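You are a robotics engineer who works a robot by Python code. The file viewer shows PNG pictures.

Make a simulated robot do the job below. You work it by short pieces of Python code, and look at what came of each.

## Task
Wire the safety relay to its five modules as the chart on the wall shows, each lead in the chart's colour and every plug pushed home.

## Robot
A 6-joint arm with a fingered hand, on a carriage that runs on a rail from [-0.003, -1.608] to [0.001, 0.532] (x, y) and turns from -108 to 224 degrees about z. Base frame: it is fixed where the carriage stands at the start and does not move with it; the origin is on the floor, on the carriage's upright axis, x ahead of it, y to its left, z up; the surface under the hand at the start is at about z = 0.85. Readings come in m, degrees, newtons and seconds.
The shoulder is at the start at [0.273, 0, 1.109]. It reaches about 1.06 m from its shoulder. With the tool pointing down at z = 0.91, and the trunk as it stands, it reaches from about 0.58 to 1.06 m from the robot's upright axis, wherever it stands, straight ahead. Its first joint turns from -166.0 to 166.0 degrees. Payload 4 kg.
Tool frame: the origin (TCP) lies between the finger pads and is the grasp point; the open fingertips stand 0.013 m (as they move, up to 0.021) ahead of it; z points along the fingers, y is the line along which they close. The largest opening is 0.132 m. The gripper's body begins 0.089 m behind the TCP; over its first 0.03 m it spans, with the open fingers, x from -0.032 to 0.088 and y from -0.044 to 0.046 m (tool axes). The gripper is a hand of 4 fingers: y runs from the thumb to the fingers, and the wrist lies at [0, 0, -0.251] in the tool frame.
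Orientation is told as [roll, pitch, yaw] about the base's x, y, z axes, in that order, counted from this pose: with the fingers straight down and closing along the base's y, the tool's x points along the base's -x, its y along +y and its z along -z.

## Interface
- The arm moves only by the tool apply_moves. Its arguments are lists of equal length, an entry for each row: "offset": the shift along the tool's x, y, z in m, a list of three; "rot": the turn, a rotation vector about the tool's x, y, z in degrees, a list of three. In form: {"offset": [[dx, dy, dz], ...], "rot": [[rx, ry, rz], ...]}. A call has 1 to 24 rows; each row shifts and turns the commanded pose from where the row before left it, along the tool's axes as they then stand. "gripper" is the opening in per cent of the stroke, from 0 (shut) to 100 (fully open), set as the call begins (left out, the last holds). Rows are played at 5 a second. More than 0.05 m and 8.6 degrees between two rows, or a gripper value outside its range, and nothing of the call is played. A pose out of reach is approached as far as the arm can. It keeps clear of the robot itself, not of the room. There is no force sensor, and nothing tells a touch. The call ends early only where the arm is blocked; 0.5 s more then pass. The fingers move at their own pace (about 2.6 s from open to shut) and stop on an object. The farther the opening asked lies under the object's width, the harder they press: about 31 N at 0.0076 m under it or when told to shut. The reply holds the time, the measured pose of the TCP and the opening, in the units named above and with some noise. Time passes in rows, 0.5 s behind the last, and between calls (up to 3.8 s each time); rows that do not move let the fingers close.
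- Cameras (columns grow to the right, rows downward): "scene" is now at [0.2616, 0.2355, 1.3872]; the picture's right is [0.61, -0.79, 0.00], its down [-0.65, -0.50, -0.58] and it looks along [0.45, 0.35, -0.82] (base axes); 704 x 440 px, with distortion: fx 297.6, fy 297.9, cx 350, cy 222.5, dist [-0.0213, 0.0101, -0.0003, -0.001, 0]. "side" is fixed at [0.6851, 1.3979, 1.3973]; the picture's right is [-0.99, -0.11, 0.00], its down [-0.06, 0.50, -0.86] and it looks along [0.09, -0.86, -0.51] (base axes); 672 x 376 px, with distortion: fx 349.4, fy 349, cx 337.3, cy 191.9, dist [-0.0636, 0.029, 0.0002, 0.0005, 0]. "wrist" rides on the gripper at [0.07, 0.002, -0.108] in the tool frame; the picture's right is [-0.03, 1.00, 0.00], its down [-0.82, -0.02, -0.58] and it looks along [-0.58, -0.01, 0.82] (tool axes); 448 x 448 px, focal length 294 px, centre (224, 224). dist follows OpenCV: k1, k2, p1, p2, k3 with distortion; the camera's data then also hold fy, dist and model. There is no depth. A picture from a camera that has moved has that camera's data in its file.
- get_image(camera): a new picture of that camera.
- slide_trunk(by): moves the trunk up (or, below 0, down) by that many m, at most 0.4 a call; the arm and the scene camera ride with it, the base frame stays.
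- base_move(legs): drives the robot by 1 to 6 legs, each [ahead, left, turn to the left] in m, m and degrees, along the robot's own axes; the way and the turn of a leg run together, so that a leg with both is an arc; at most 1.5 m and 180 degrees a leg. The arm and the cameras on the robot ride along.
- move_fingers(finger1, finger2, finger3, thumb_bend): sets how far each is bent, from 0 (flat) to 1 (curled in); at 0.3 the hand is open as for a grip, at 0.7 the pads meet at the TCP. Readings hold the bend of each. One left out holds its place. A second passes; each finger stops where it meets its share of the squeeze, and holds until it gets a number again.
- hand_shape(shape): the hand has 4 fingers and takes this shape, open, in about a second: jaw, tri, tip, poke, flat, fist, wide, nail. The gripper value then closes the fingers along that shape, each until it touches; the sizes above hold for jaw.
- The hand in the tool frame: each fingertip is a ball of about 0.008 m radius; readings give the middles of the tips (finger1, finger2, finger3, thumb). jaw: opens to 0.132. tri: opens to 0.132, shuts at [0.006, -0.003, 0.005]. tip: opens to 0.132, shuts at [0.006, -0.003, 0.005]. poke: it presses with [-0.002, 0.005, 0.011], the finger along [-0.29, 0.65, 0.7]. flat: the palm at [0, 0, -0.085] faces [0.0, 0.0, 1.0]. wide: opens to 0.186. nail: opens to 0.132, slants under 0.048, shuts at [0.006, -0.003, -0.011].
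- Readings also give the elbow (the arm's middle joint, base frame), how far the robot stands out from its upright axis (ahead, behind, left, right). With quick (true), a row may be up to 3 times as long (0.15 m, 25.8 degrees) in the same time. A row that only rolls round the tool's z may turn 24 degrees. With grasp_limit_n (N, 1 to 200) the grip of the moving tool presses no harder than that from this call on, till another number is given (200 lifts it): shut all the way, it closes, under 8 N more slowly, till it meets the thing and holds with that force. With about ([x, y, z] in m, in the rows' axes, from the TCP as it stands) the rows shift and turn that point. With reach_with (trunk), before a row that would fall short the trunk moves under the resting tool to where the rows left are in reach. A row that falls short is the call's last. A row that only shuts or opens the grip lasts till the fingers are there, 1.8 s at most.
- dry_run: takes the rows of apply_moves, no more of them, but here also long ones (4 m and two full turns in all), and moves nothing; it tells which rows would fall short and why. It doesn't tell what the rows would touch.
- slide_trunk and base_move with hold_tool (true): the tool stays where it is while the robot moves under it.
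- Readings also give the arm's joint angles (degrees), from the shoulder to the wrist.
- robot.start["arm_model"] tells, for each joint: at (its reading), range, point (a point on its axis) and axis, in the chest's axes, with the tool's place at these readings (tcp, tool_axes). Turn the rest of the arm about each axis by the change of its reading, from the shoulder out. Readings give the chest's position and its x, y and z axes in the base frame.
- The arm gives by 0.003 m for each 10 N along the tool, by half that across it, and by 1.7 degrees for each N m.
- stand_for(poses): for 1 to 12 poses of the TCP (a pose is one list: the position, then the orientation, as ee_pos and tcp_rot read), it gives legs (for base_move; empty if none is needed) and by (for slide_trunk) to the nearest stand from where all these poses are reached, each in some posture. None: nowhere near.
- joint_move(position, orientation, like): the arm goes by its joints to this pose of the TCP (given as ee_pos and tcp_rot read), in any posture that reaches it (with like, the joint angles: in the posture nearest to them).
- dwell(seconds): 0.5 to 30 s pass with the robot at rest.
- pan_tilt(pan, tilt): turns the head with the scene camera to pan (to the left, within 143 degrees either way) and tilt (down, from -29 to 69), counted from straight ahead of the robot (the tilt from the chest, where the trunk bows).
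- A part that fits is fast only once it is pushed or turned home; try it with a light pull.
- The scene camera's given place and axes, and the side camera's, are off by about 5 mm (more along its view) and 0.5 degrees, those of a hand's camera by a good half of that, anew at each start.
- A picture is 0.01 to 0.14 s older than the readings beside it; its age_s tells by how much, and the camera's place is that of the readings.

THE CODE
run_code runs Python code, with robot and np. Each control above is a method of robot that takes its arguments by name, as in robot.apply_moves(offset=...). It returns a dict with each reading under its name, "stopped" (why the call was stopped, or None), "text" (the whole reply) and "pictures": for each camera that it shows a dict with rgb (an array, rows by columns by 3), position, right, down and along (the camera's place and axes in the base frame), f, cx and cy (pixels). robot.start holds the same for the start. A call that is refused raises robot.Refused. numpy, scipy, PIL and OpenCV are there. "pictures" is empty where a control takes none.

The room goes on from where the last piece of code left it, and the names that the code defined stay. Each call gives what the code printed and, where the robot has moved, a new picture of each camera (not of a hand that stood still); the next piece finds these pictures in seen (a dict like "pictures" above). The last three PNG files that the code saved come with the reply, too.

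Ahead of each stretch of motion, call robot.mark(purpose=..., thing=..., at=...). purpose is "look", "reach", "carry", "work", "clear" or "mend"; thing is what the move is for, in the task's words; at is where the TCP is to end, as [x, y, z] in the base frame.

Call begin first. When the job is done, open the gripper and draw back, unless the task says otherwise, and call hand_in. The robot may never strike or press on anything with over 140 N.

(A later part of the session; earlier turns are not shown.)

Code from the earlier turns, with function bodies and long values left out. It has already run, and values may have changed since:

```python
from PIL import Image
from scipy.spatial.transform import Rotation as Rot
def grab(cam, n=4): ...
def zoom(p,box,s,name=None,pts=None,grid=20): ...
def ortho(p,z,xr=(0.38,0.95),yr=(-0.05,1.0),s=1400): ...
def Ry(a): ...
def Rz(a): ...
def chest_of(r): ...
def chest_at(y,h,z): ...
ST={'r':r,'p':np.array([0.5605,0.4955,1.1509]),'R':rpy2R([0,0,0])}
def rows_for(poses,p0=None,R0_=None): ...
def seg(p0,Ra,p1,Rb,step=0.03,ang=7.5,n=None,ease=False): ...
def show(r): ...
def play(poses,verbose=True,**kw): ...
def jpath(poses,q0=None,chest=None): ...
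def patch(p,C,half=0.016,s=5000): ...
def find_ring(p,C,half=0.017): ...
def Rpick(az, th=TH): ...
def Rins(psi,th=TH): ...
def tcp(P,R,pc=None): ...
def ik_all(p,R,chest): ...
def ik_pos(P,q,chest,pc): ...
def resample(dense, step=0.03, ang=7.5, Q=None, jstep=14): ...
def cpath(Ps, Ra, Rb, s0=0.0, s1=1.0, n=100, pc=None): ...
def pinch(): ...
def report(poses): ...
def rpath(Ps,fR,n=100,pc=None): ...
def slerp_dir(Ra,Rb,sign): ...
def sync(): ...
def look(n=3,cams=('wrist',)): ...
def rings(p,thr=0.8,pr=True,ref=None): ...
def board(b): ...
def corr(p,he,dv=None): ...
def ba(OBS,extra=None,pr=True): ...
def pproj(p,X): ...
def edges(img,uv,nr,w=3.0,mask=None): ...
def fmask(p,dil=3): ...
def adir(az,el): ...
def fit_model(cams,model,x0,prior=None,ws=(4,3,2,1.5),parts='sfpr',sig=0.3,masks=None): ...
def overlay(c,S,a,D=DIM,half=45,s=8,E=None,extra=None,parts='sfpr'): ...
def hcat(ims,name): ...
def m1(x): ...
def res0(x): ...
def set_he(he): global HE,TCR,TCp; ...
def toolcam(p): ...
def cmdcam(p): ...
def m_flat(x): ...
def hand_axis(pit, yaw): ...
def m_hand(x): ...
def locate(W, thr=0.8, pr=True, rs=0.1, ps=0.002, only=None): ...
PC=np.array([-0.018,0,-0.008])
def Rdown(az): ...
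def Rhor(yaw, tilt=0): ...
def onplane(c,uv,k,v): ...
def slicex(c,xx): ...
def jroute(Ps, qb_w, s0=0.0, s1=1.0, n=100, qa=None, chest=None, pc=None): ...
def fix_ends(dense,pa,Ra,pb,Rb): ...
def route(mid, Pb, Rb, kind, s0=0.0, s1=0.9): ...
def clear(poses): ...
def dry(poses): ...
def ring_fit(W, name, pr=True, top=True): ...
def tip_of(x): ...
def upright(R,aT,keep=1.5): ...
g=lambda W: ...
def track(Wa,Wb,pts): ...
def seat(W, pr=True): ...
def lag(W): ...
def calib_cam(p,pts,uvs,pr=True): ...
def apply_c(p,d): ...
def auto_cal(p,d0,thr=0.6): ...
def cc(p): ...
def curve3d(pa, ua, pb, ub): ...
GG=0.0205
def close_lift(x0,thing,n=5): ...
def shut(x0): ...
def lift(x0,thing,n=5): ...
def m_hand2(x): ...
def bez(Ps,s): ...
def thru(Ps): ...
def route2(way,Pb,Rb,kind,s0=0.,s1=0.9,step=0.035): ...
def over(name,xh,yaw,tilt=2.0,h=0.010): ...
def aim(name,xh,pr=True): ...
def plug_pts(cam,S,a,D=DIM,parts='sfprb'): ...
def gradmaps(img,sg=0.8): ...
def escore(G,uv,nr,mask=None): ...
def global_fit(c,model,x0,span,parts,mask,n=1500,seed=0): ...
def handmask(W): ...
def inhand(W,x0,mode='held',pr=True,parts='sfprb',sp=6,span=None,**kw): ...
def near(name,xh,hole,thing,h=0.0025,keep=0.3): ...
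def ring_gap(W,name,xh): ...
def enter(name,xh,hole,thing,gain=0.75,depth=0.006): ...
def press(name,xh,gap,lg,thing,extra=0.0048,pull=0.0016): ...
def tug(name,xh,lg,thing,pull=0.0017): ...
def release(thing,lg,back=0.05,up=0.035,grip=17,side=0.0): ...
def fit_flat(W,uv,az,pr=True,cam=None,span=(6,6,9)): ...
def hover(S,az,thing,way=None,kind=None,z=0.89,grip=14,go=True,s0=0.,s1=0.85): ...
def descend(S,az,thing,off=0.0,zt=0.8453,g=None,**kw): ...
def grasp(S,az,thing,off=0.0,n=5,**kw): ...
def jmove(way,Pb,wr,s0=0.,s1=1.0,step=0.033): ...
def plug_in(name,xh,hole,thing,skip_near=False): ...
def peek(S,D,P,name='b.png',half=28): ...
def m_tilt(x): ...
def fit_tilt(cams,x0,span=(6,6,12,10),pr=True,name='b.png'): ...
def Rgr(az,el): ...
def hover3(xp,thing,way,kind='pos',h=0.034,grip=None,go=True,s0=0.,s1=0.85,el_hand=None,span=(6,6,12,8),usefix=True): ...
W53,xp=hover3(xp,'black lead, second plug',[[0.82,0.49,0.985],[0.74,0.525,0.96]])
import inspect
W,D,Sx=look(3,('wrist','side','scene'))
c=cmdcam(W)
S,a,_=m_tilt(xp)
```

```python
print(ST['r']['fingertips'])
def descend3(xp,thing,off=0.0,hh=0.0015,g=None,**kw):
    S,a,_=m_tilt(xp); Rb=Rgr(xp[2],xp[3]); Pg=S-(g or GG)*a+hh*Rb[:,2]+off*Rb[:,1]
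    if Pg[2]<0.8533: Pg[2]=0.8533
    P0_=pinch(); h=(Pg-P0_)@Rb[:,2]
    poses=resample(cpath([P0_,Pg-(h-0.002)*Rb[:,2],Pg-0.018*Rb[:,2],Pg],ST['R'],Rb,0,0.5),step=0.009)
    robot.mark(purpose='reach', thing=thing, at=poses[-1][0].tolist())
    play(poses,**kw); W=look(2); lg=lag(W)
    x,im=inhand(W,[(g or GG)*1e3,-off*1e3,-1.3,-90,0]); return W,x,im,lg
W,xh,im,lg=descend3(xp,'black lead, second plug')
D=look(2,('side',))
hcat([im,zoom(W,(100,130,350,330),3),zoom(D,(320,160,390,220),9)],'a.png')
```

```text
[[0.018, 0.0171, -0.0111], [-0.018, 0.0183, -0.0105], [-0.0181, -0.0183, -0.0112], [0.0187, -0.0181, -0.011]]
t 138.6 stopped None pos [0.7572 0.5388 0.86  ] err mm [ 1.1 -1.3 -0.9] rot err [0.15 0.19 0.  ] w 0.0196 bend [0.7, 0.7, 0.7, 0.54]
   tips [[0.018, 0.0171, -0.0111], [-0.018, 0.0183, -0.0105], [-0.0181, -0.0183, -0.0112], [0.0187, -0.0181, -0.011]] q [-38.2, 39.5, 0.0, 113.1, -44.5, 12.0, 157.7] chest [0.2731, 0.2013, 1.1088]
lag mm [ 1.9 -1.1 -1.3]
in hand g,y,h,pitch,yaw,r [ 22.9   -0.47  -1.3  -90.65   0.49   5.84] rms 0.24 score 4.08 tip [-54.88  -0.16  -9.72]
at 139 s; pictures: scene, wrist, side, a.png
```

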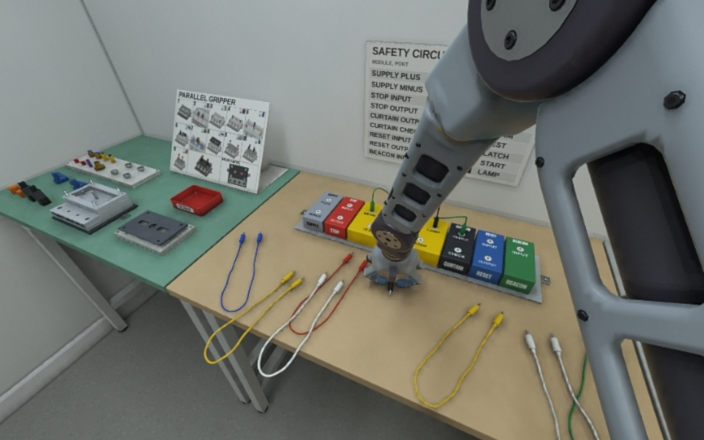

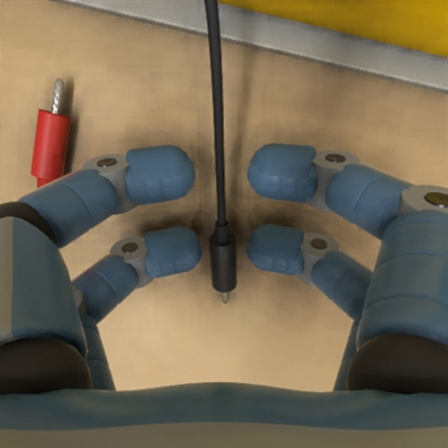

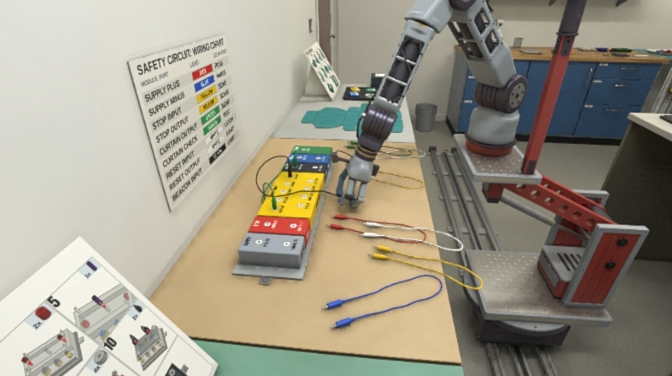

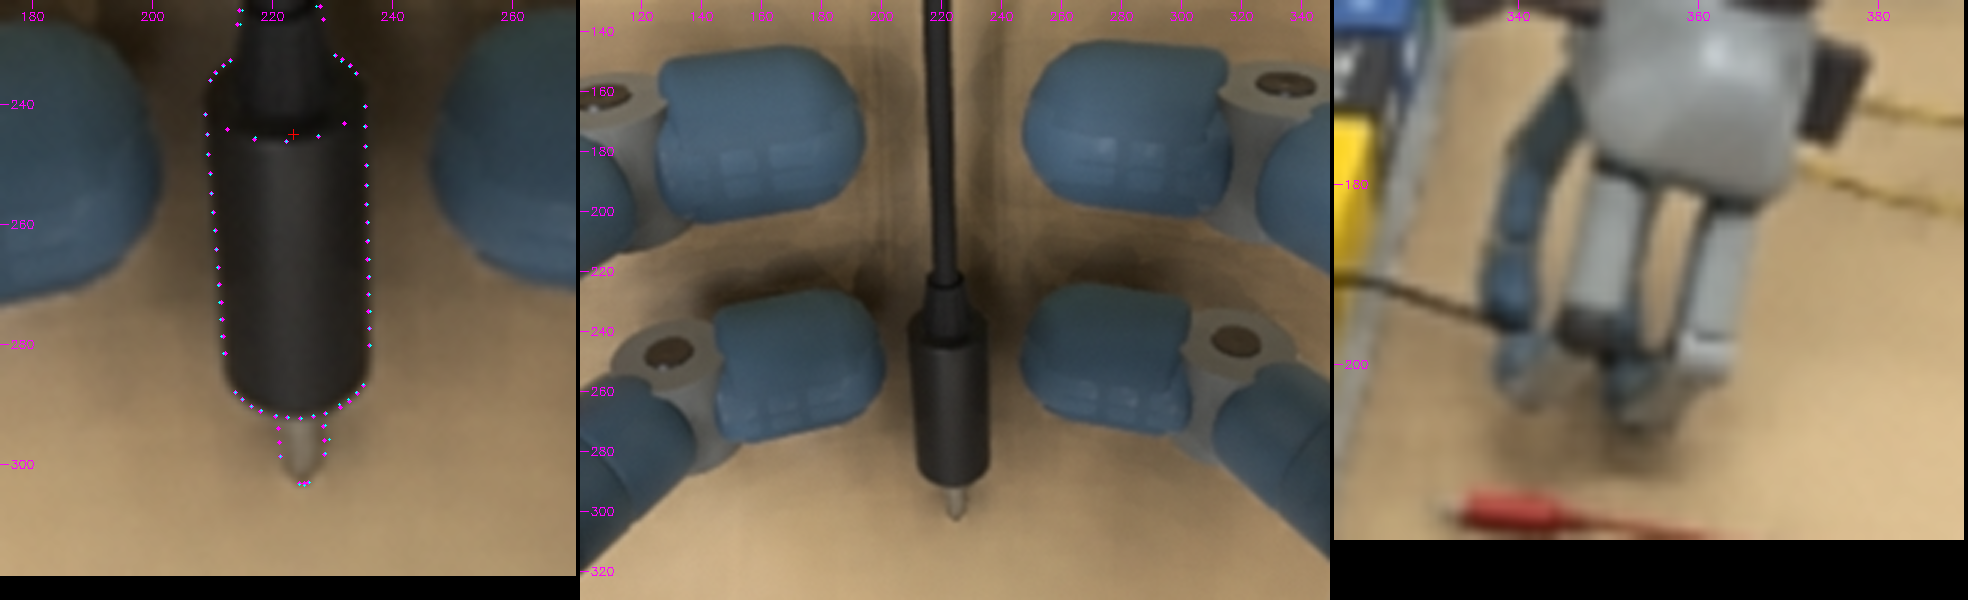

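```python
thing='black lead, second plug'
p1=ST['p']-0.0014*ST['R'][:,0]
robot.mark(purpose='reach', thing=thing, at=p1.tolist())
r=play([(p1,ST['R'])]*2,gripper=0,grasp_limit_n=5); W=look(2); lag(W)
xh[0]-=1.4
xh,im=inhand(W,xh); t=r['fingertips']; gap=t[1][1]-t[2][1]; print('front gap',gap)
hcat([im,zoom(W,(100,130,350,330),3)],'a.png')
```

```text
t 139.5 stopped None pos [0.7552 0.5394 0.8602] err mm [ 0.3 -0.4 -0.2] rot err [0.15 0.19 0.  ] w 0.0052 bend [0.75, 0.72, 0.72, 0.6]
   tips [[0.0179, 0.0083, -0.011], [-0.0183, 0.0141, -0.0099], [-0.0189, -0.0136, -0.0097], [0.0185, -0.0091, -0.0108]] q [-38.4, 39.4, 0.0, 113.2, -44.9, 12.0, 158.2] chest [0.2731, 0.2013, 1.1088]
lag mm [ 1.2 -0.3 -0.2]
in hand g,y,h,pitch,yaw,r [ 20.7    0.17  -1.29 -92.33   1.4    5.72] rms 0.24 score 3.5 tip [-52.61   1.01 -10.7 ]
front gap 0.0277
at 140 s; pictures: scene, wrist, side, a.png
```

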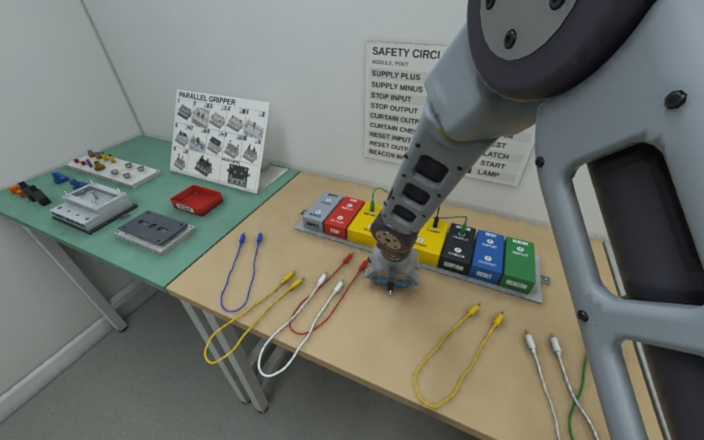

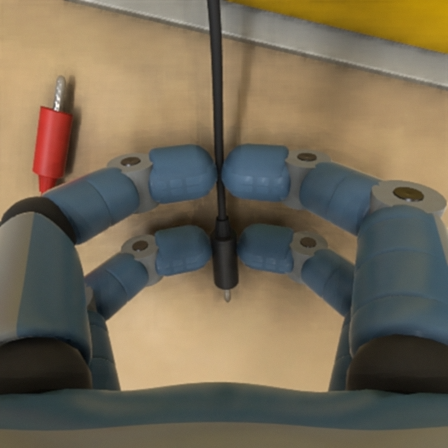

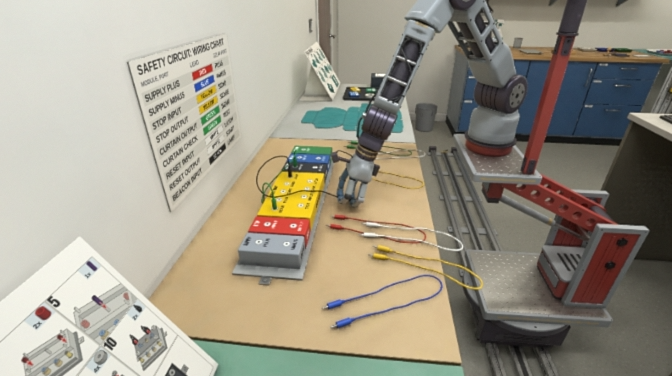

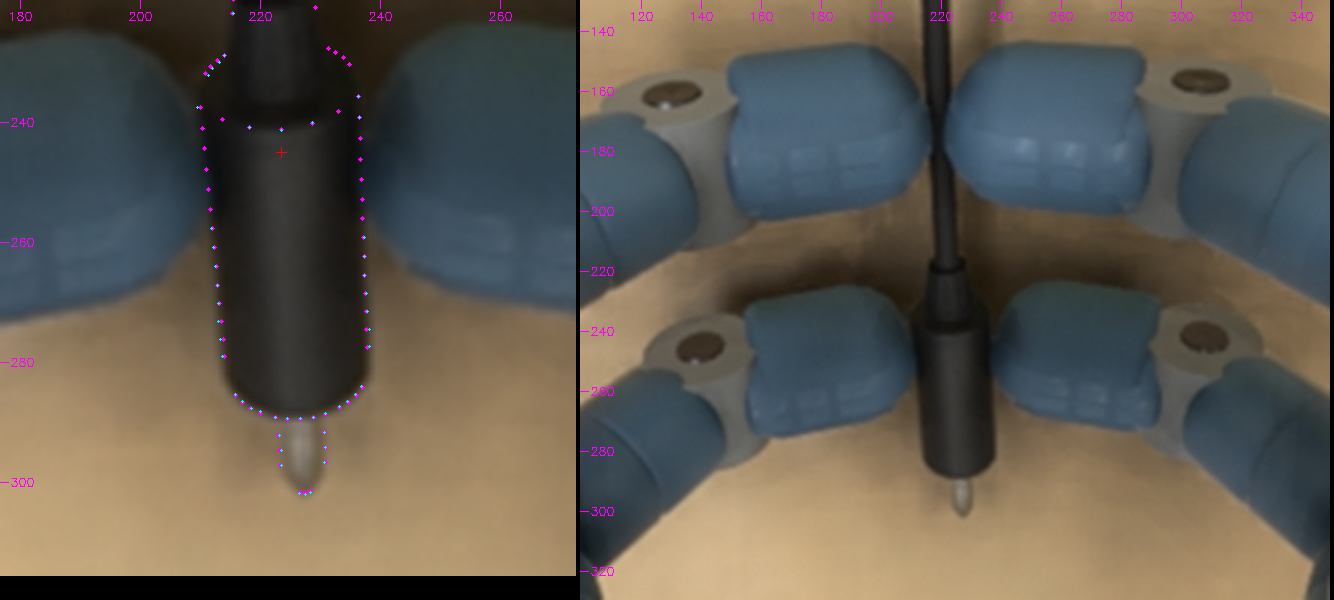

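```python
W,xh,im,gap=lift(xh,thing,n=4)
Pb,Rb=over('bea_in',xh,0,tilt=0.5,h=0.012)
poses,sol=route2([[0.78,0.545,0.965],[0.87,0.55,1.06],[0.98,0.51,1.135],[1.03,0.40,1.145],[1.02,0.305,1.075],[0.98,0.275,0.99]],Pb,Rb,'neg',0.0,0.7,step=0.03)
Q=report(poses); clear(poses); dry(poses); print(Q[::2].round(0))
hcat([im,zoom(W,(100,130,350,330),3)],'a.png')
```

```text
t 140.7 stopped None pos [0.7554 0.5388 0.8919] err mm [ 0.5 -1.  -0.5] rot err [0.15 0.19 0.  ] w 0.0001 bend [0.75, 0.76, 0.75, 0.61]
   tips [[0.0172, 0.0055, -0.0104], [-0.0181, 0.0072, -0.0129], [-0.0178, -0.0068, -0.013], [0.0194, -0.009, -0.0098]] q [-38.4, 35.7, 0.0, 113.4, -35.5, 14.7, 148.6] chest [0.273, 0.2013, 1.1088]
in hand g,y,h,pitch,yaw,r [  21.34   -2.9    -1.29 -117.21   -9.03    6.43] rms 0.57 score 1.19 tip [-48.45  -8.45 -25.11]
front gap 14.0
28 rows; max ik err 1e-05 min margin -2.7 min|j6| 1.3 max dq [2. 3. 0. 2. 3. 6. 4.] q end [  -8.   68.    0.  114.    5. -118.   80.]
  wrist x 0.671 0.805 z min 0.855 j1 min -38.0
  clearance mm [ 42  64  84  90 115  99 108 125 141 156 171 185 193 191 187 180 169 153 133 114  93  70  44  19  -5 -25 -39 -45] x max 1.046
every row is in reach
[[ -38.   34.    0.  114.  -35.   12.  147.]
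 [ -34.   30.    0.  117.  -30.    1.  140.]
 [ -31.   27.    0.  118.  -25.  -10.  132.]
 [ -28.   27.    0.  118.  -20.  -21.  124.]
 [ -26.   28.    0.  116.  -15.  -32.  116.]
 [ -24.   31.    0.  113.  -10.  -44.  108.]
 [ -22.   35.    0.  109.   -5.  -55.  100.]
 [ -20.   39.    0.  107.    0.  -67.   91.]
 [ -17.   44.    0.  106.    6.  -78.   83.]
 [ -15.   49.    0.  104.   11.  -90.   75.]
 [ -11.   53.    0.  106.    8.  -96.   77.]
 [  -9.   58.    0.  107.    6. -102.   78.]
 [  -8.   63.    0.  109.    5. -109.   79.]
 [  -8.   67.    0.  113.    5. -116.   80.]]
at 141 s; pictures: scene, wrist, side, a.png
```

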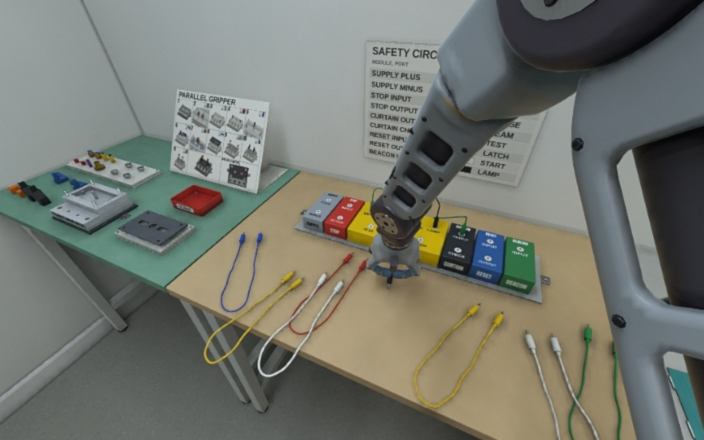

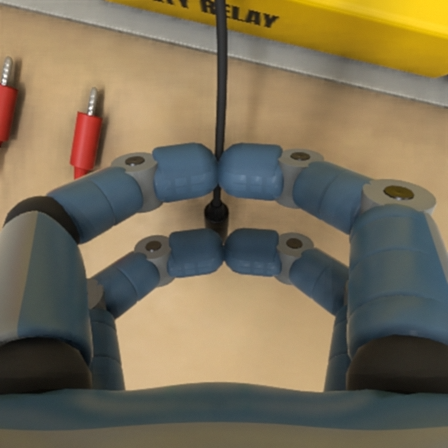

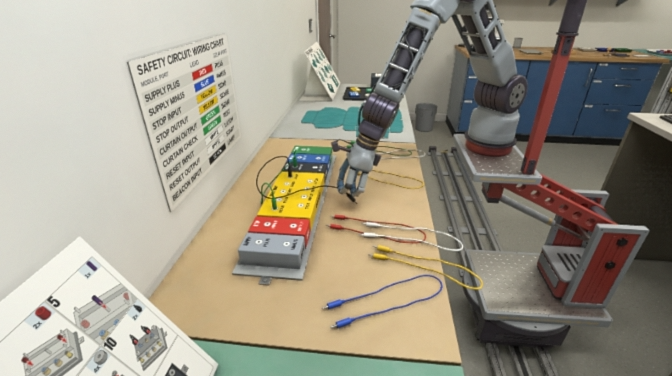

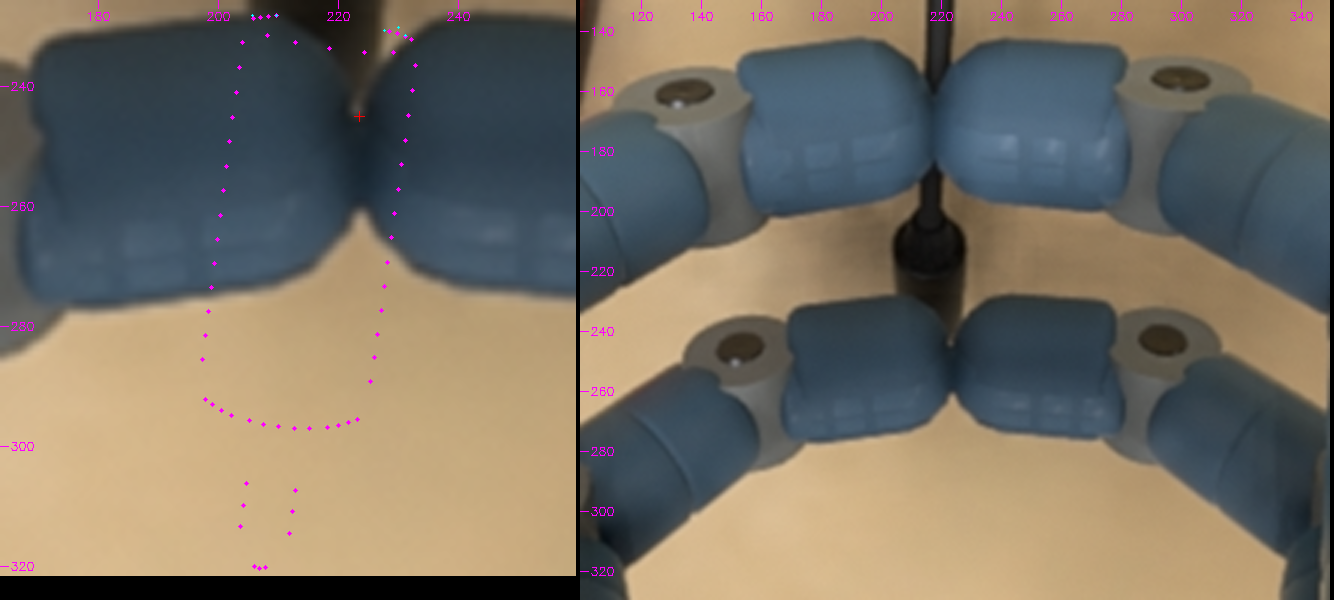

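```python
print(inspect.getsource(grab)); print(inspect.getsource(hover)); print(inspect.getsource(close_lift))
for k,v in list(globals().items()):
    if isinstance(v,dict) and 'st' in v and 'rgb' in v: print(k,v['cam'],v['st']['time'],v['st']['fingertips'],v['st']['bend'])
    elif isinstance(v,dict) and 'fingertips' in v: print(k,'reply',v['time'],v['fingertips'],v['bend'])
W,D,Sx=look(3,('wrist','side','scene'))
peek(Sx,D,pinch()+[0,0,-0.01])
```

```text
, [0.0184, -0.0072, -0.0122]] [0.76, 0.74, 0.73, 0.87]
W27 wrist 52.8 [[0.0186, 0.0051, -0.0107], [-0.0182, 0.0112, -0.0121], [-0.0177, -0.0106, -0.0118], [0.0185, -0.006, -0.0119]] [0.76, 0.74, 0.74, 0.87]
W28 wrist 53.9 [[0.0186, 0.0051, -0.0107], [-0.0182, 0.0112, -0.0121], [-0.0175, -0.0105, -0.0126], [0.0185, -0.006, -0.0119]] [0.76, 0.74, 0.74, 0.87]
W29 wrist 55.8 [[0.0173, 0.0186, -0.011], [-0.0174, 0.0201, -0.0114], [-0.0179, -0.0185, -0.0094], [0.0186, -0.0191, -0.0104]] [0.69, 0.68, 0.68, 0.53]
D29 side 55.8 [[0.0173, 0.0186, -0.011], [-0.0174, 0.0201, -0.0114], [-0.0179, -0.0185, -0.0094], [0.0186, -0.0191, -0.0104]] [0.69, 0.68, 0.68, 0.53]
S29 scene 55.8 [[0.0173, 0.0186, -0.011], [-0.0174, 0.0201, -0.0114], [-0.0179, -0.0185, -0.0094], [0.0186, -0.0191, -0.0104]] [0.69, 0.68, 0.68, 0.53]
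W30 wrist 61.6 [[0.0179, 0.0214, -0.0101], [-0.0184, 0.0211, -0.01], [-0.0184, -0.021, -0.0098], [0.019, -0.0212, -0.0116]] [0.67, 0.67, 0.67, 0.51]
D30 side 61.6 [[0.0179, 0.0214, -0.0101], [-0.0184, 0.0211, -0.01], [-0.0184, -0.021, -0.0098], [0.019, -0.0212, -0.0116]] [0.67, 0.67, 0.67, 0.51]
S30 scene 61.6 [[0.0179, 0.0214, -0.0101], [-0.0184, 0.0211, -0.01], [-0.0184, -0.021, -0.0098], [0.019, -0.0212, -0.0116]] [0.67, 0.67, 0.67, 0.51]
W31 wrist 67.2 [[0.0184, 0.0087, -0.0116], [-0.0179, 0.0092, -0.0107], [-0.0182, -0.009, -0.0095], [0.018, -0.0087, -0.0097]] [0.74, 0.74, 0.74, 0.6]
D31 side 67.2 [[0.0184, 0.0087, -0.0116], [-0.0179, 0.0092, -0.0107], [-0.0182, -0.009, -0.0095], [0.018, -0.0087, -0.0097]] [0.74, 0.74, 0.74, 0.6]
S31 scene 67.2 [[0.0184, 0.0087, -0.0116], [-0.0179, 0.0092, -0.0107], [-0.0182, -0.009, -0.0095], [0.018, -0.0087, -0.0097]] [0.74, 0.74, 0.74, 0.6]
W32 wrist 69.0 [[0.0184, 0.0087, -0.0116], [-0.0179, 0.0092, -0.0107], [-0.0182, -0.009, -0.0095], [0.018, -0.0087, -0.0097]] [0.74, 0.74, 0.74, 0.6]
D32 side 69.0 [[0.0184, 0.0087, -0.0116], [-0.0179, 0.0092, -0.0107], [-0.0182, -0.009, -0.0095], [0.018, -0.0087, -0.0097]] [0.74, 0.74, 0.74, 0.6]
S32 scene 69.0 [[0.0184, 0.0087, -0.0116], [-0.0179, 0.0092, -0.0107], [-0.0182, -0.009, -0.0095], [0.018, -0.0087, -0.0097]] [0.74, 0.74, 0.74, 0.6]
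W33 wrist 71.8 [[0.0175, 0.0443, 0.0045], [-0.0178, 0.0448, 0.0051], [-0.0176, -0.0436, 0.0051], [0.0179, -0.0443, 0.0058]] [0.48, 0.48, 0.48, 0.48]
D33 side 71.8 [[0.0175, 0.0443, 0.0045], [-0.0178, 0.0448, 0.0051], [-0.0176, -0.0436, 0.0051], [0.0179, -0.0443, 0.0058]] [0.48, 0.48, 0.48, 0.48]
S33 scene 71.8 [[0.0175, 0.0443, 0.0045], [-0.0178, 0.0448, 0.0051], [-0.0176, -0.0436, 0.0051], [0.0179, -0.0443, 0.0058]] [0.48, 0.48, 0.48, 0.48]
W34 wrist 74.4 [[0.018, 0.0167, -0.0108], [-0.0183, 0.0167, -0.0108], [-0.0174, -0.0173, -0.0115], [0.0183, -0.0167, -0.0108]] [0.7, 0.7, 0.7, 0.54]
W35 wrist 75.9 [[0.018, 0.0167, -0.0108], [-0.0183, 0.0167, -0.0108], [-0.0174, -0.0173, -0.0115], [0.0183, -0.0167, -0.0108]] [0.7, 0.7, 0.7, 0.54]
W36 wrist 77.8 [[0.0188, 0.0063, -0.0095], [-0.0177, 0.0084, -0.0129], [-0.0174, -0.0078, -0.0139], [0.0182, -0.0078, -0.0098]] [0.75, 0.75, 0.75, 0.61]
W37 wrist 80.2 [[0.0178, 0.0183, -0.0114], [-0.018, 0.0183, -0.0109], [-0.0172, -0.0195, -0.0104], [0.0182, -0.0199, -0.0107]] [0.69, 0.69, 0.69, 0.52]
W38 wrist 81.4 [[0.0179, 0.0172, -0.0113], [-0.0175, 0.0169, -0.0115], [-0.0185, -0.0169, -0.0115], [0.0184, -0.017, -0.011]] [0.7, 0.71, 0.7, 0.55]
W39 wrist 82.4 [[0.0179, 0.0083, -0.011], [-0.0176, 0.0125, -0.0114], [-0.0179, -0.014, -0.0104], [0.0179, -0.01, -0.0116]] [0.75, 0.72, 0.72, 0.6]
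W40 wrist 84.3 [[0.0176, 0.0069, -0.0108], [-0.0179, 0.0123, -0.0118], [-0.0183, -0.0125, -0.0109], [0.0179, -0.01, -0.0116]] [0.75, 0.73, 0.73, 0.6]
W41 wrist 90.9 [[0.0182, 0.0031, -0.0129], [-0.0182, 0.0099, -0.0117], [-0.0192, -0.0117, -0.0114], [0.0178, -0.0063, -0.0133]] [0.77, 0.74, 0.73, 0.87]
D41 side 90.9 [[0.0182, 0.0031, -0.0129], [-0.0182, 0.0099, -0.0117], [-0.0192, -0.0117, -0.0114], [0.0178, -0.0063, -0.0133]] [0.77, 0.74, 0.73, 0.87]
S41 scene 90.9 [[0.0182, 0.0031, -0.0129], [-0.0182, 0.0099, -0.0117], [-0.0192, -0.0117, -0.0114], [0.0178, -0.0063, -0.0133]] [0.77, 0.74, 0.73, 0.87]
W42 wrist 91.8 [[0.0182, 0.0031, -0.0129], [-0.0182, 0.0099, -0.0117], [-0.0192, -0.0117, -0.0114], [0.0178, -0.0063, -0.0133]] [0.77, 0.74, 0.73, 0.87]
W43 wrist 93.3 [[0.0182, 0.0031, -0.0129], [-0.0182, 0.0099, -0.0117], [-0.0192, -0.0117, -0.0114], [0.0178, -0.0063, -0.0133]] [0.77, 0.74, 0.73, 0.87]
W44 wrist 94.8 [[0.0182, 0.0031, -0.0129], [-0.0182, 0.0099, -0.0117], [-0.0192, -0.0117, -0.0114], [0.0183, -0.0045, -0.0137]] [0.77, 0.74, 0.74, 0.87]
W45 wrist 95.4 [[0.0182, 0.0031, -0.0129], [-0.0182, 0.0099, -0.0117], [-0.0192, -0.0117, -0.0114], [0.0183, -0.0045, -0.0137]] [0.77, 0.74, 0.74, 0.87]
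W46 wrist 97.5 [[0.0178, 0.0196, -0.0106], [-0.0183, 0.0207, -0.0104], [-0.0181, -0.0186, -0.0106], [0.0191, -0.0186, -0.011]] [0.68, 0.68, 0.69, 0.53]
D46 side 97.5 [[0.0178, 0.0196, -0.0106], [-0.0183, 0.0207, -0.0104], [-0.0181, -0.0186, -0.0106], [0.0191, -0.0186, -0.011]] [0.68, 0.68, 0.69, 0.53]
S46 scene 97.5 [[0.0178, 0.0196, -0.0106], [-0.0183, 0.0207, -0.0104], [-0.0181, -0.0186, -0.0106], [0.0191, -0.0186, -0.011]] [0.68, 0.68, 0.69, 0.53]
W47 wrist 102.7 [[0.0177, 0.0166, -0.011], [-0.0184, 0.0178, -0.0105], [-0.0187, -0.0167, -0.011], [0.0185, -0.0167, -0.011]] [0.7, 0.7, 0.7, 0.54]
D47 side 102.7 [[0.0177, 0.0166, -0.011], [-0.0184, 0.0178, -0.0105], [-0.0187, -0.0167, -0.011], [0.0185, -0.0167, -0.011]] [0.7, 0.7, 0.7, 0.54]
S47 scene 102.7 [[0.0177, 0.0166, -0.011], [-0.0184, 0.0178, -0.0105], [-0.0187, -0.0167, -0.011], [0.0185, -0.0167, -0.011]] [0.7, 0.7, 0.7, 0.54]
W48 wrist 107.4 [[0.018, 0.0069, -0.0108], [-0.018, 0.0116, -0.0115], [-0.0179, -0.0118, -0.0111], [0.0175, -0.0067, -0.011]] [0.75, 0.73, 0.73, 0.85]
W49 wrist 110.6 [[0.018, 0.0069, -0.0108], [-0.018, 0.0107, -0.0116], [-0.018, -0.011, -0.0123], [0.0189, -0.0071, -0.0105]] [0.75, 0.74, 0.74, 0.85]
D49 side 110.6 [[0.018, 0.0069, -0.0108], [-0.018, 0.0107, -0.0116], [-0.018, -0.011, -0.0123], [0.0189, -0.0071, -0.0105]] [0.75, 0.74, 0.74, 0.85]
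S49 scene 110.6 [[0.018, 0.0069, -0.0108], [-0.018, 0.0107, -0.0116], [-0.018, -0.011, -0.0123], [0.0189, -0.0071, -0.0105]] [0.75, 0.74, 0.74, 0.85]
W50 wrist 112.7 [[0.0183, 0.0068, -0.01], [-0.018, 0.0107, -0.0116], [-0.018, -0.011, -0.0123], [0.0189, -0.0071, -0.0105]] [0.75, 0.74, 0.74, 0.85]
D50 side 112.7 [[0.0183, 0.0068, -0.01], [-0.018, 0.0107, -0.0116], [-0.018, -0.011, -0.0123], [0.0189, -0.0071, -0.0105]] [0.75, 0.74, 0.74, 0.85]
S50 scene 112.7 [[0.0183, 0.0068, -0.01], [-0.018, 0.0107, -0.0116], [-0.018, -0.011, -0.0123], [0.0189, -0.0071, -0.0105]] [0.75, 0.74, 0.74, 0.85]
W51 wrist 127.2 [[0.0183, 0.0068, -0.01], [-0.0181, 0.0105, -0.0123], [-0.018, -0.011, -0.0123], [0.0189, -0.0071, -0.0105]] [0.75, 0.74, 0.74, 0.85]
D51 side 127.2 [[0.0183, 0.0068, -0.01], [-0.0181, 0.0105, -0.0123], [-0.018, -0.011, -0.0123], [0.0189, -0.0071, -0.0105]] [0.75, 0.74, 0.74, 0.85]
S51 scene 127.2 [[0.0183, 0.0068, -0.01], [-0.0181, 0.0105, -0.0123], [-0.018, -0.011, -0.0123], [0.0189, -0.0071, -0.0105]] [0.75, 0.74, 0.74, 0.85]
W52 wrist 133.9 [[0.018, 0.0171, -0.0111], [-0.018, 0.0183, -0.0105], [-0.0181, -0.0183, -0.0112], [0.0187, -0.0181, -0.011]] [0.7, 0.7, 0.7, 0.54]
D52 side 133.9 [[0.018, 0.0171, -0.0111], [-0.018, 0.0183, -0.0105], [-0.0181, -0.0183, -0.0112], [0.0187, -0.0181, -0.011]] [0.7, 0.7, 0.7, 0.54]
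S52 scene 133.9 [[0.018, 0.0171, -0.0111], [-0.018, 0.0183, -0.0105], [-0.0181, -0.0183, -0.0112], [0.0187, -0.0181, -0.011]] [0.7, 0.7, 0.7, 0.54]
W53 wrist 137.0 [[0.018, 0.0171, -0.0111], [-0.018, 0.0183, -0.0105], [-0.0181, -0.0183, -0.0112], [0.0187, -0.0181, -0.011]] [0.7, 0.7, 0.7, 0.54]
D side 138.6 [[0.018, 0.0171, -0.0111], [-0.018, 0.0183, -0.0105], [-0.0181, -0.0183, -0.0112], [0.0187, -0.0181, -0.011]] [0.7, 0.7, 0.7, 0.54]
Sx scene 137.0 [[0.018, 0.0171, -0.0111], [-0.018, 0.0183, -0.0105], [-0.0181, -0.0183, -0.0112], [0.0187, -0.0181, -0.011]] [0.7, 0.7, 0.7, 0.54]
at 141 s; pictures: b.png
```

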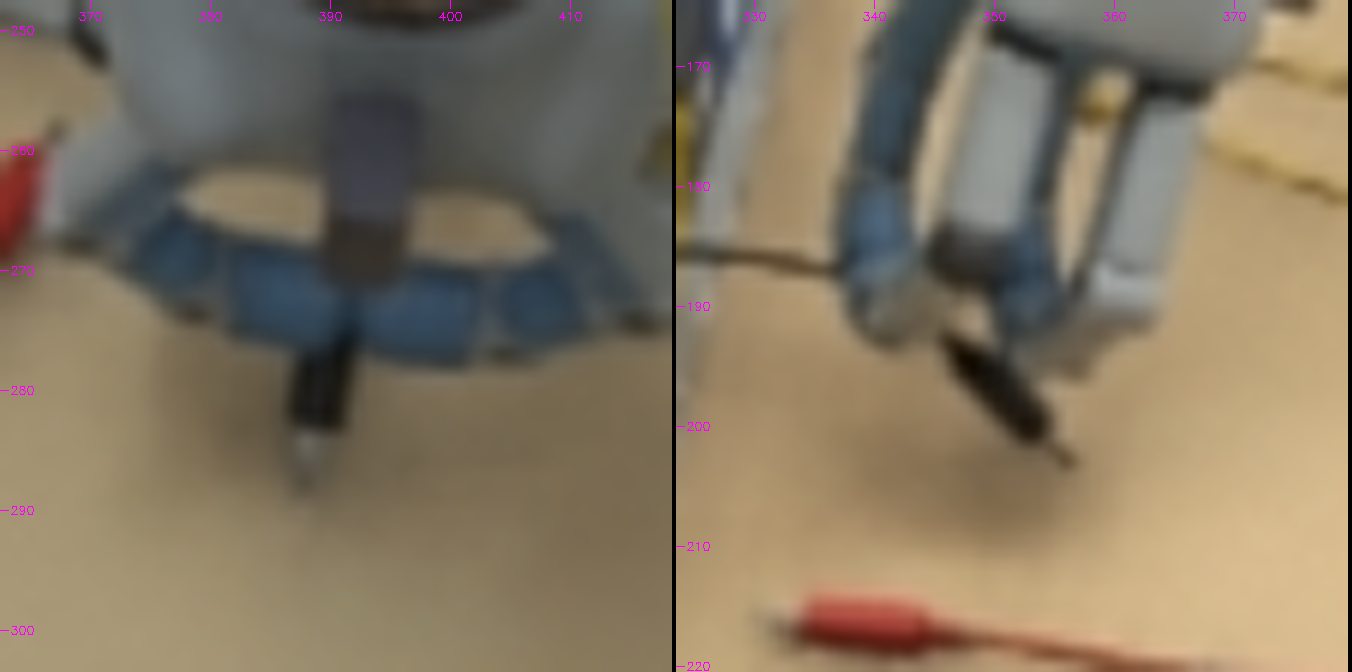

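```python
RP=np.array([0.018,0,-0.0105]); P0=ST['p']+ST['R']@RP; print(P0)
f=thru([P0,[0.725,0.535,0.912],[0.688,0.528,0.904],[0.694,0.529,0.889],[0.705,0.531,0.880]])
Ra=ST['R']; Rb=Rdown(191); rv=Rot.from_matrix(Ra.T@Rb).as_rotvec(); dense=[]
for s in np.linspace(0,1,101):
    R=Ra@Rot.from_rotvec(rv*min(1,s/0.75)).as_matrix(); dense.append((tcp(f(s),R,RP),R))
poses=resample(dense,step=0.016,ang=4); Q=report(poses); clear(poses); dry(poses)
robot.mark(purpose='mend', thing='black lead, second plug: lay it flat', at=poses[-1][0].tolist())
play(poses)
play([(ST['p'],ST['R'])]*2,gripper=14)
W,D,Sx=look(3,('wrist','side','scene'))
peek(Sx,D,pinch()+[0,0,-0.02]); zoom(W,(100,100,350,380),3,'a.png')
```

```text
[0.7676 0.5429 0.9086]
10 rows; max ik err 0.0 min margin 28.2 min|j6| 16.2 max dq [ 0.  2.  0.  1. 10.  3.  9.] q end [-38.  38.   0. 110.  -0.  32. 117.]
  wrist x 0.662 0.687 z min 1.12 j1 min -39.0
  clearance mm [35 40 44 47 50 50 45 33 25 23] x max 0.806
every row is in reach
t 143.3 stopped None pos [0.6867 0.5277 0.868 ] err mm [-0.6  0.1 -1.5] rot err [ 0.28  0.16 -0.1 ] w 0.0001 bend [0.75, 0.76, 0.75, 0.61]
   tips [[0.0172, 0.0055, -0.0104], [-0.0181, 0.0072, -0.0129], [-0.0178, -0.0068, -0.013], [0.0194, -0.009, -0.0098]] q [-37.9, 38.2, 0.0, 109.8, 0.4, 32.0, 116.8] chest [0.273, 0.2013, 1.1088]
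t 144.8 stopped None pos [0.687  0.5276 0.8681] err mm [-0.3  0.  -1.4] rot err [ 0.29  0.06 -0.1 ] w 0.0183 bend [0.7, 0.7, 0.7, 0.54]
   tips [[0.0178, 0.0176, -0.0108], [-0.0178, 0.0171, -0.0109], [-0.0176, -0.0162, -0.0106], [0.019, -0.0174, -0.011]] q [-37.9, 38.2, 0.0, 109.8, 0.3, 32.0, 116.9] chest [0.2731, 0.2013, 1.1088]
at 145 s; pictures: scene, wrist, side, b.png, a.png
```

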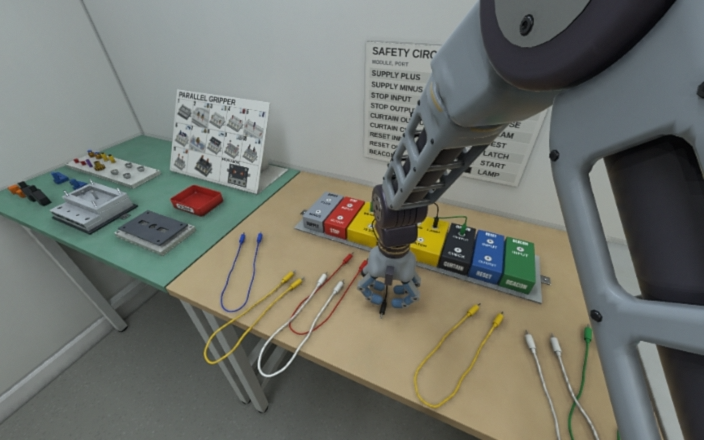

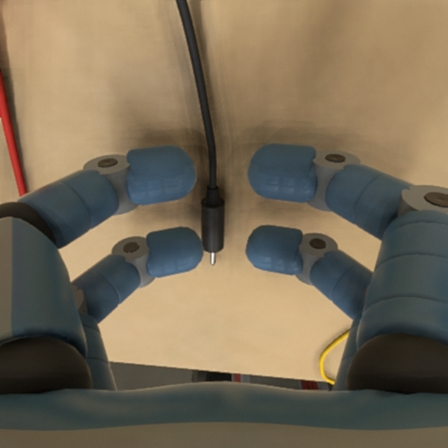

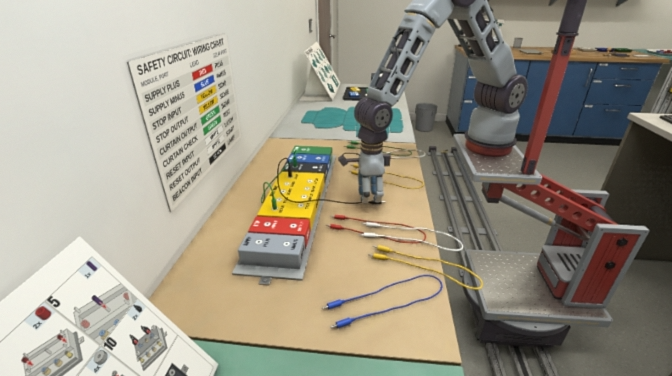

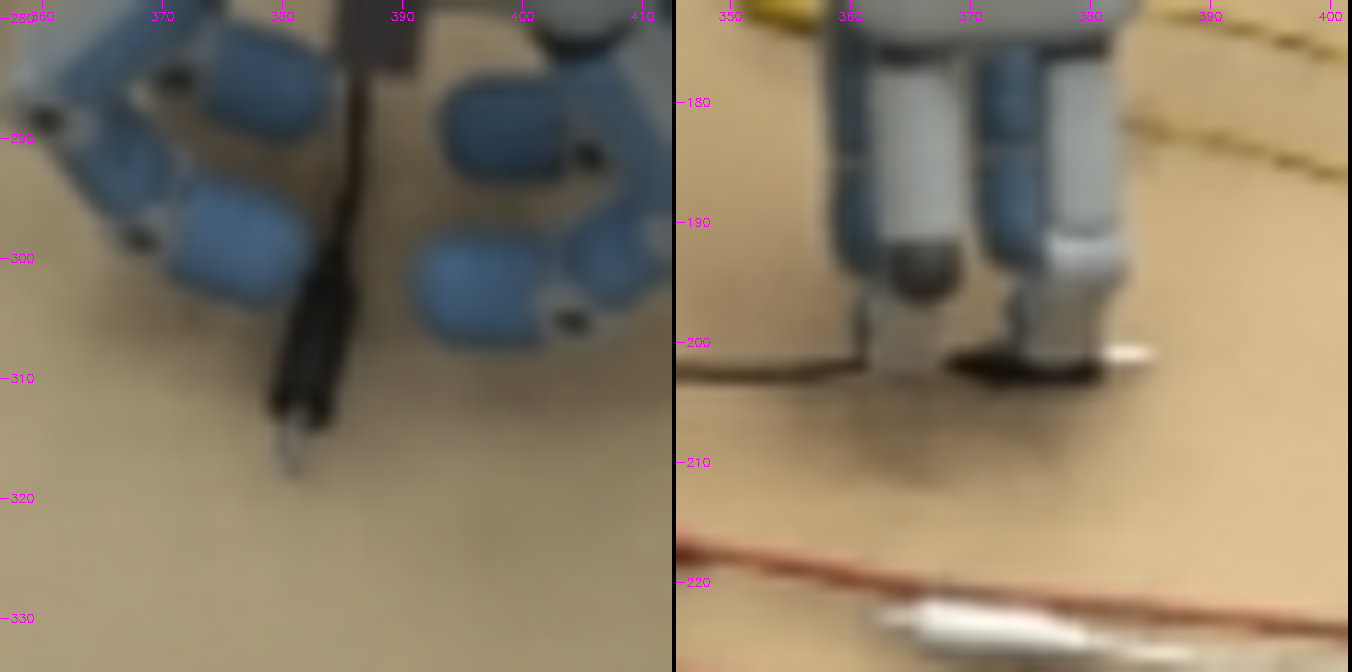

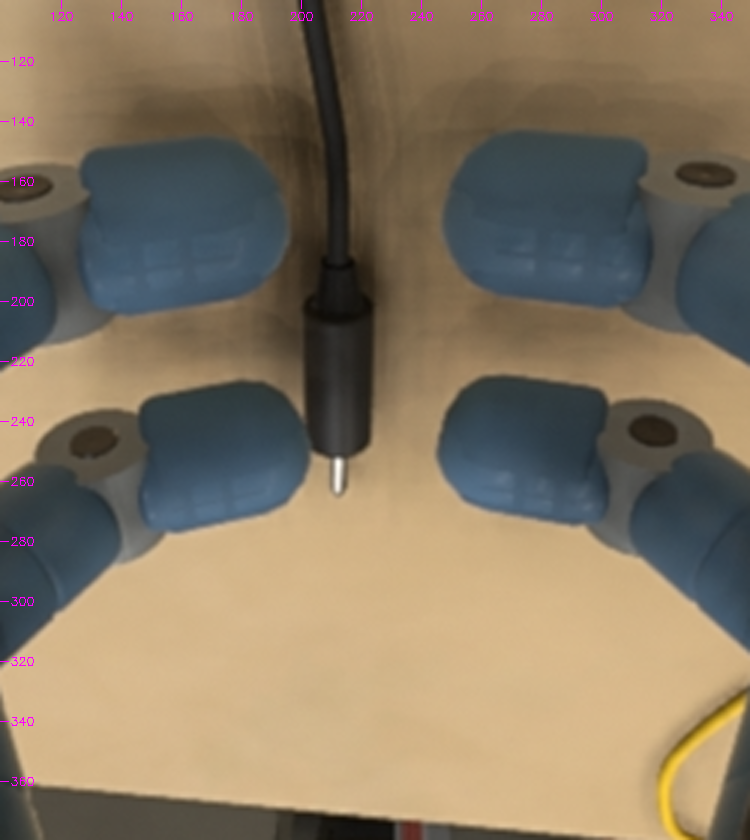

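```python
def shut(x0):
    r=play([(ST['p'],ST['R'])]*4,gripper=0,grasp_limit_n=5)
    t=r['fingertips']; gap=t[1][1]-t[2][1]
    if gap>0.0268:
        r=robot.dwell(seconds=0.5); ST['r']=r; print('waited; gap was',round(gap*1e3,1))
    W=look(2); x,im=inhand(W,x0); t=r['fingertips']; gap=t[1][1]-t[2][1]; print('front gap',round(gap*1e3,1),t); return W,x,im,gap
S,az,im=fit_flat(W,(212.5,246),190)
Image.fromarray(im).save('b.png')
W,xh,ok=grasp(S,az,thing,n=4)
```

```text
flat [651.1  527.16 188.36] rms 0.29 score 4.18
t 146.2 stopped None pos [0.6883 0.5325 0.847 ] err mm [-0.9 -0.3  1.7] rot err [ 0.2   0.03 -0.16] w 0.0184 bend [0.7, 0.7, 0.7, 0.54]
   tips [[0.0178, 0.0176, -0.0108], [-0.0178, 0.0171, -0.0109], [-0.0176, -0.0162, -0.0106], [0.019, -0.0174, -0.011]] q [-38.2, 40.9, 0.0, 109.0, 0.3, 30.0, 119.9] chest [0.273, 0.2013, 1.1088]
lag mm [-0.  -0.3  1.5]
in hand g,y,h,pitch,yaw,r [ 19.84  -0.35  -1.49 -89.44  -0.08   5.88] rms 0.26 score 4.71 tip [-51.85  -0.39  -9.16]
t 147.6 stopped None pos [0.689  0.5322 0.8472] err mm [-0.2 -0.6  1.9] rot err [ 0.21 -0.07 -0.16] w 0.003 bend [0.74, 0.72, 0.72, 0.62]
   tips [[0.018, 0.0082, -0.0095], [-0.019, 0.0142, -0.0112], [-0.0182, -0.0138, -0.0107], [0.0192, -0.0066, -0.0105]] q [-38.2, 40.8, 0.0, 109.1, 0.2, 29.9, 120.0] chest [0.2729, 0.2013, 1.1088]
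waited; gap was 28.0
in hand g,y,h,pitch,yaw,r [ 19.85   0.09  -1.49 -89.62   0.71   5.8 ] rms 0.25 score 3.46 tip [-51.86   0.51  -9.26]
front gap 23.9 [[0.018, 0.0071, -0.0104], [-0.0182, 0.0119, -0.0116], [-0.0181, -0.012, -0.0107], [0.0191, -0.0064, -0.0106]]
t 150.7 stopped None pos [0.6886 0.5329 0.8792] err mm [-0.6  0.1  1.9] rot err [ 0.2   0.03 -0.16] w 0.0035 bend [0.75, 0.73, 0.73, 0.86]
   tips [[0.018, 0.0071, -0.0104], [-0.0182, 0.0119, -0.0116], [-0.0184, -0.0118, -0.0124], [0.0191, -0.0064, -0.0106]] q [-38.1, 37.6, 0.0, 108.9, 0.3, 33.4, 119.9] chest [0.2731, 0.2014, 1.1087]
in hand g,y,h,pitch,yaw,r [ 19.68   0.11  -1.48 -88.25   0.81   5.73] rms 0.25 score 3.95 tip [-51.71   0.59  -8.45]
front gap 23.7
held
at 151 s; pictures: scene, wrist, side, b.png, a.png
```

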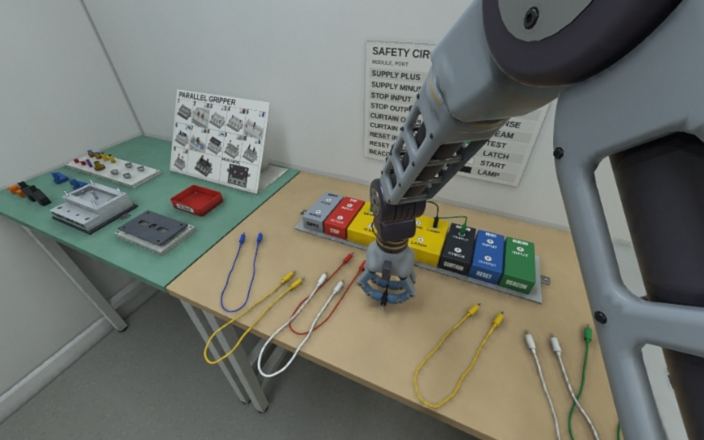

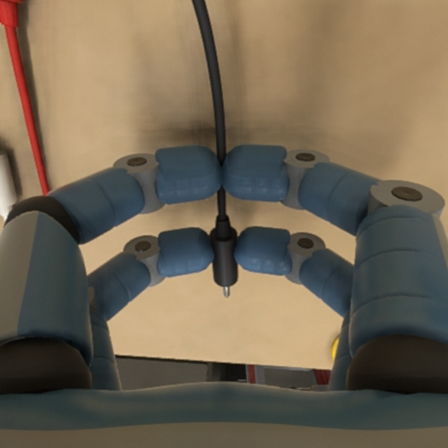

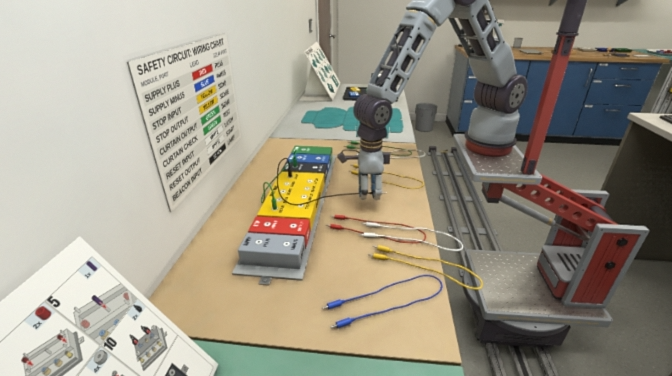

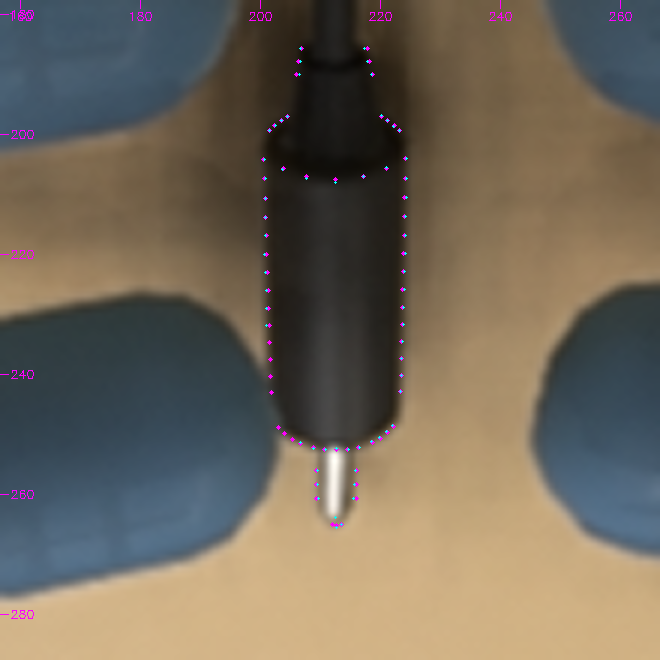

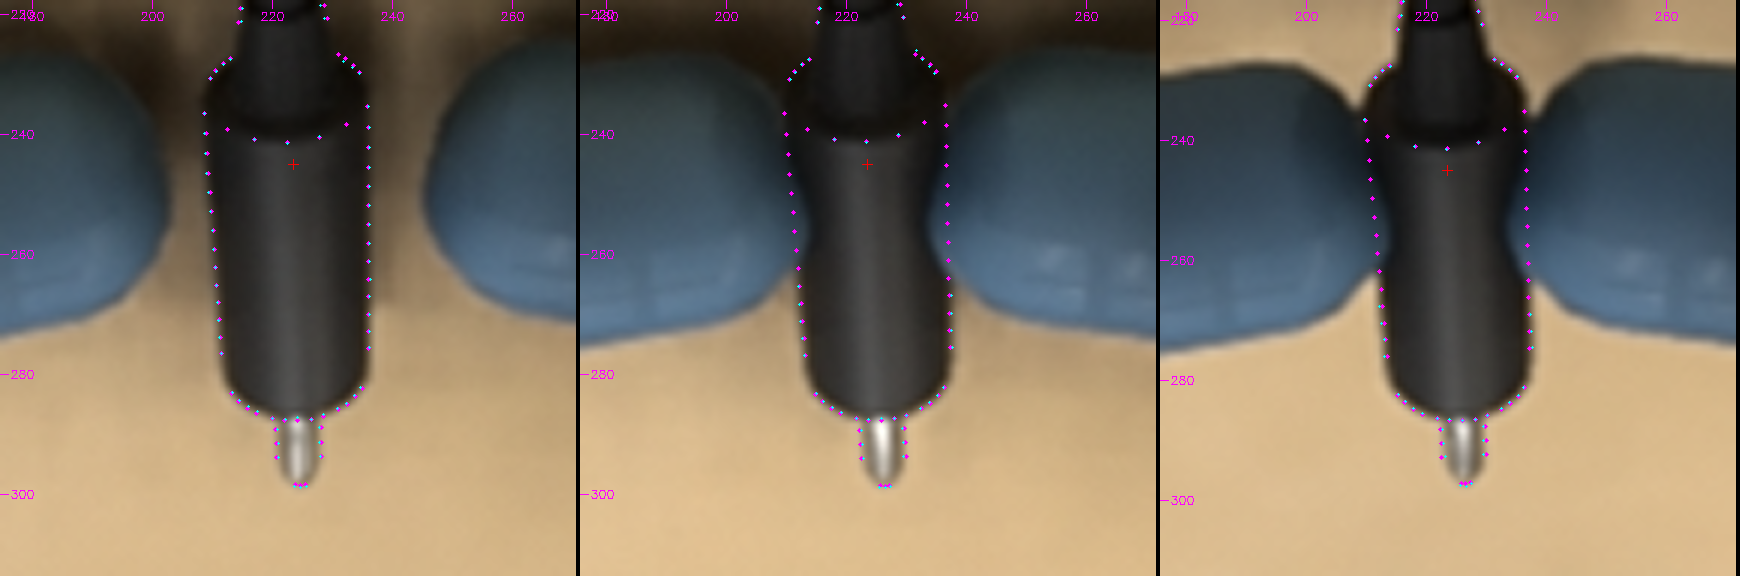

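```python
Pb,Rb=over('bea_in',xh,0,tilt=0.5,h=0.012)
poses,sol=route2([[0.72,0.54,0.955],[0.85,0.55,1.06],[0.975,0.51,1.135],[1.03,0.40,1.145],[1.02,0.305,1.075],[0.98,0.275,0.99]],Pb,Rb,'neg',0.0,0.7,step=0.03)
Q=report(poses); clear(poses); dry(poses); print(Q[::3].round(0))
H=np.array([p+R@PC for p,R in poses]); print(np.linalg.norm(H-[0.931,0.48,0.94],axis=1).max())
```

```text
30 rows; max ik err 1e-05 min margin 22.5 min|j6| 2.1 max dq [2. 3. 0. 3. 3. 5. 3.] q end [ -9.  51.   0. 125.   9. -83.  90.]
  wrist x 0.68 0.791 z min 0.973 j1 min -38.0
  clearance mm [ 40  61  81 101 120 135 131 151 133 139 153 166 179 191 201 229 228 224 217 205 190 172 151 128 102  77  53  29  15   8] x max 1.04
every row is in reach
[[-38.  36.   0. 110.   0.  32. 119.]
 [-35.  28.   0. 113.   4.  19. 113.]
 [-33.  24.   0. 114.   7.   6. 107.]
 [-30.  25.   0. 111.  10.  -6. 100.]
 [-28.  27.   0. 107.  14. -19.  94.]
 [-24.  30.   0. 104.  17. -32.  87.]
 [-19.  33.   0. 105.  20. -45.  81.]
 [-14.  37.   0. 109.  17. -55.  81.]
 [-10.  42.   0. 115.  11. -65.  87.]
 [ -9.  49.   0. 122.   9. -78.  89.]]
0.26200638378846136
at 151 s; pictures: scene, wrist, side
```

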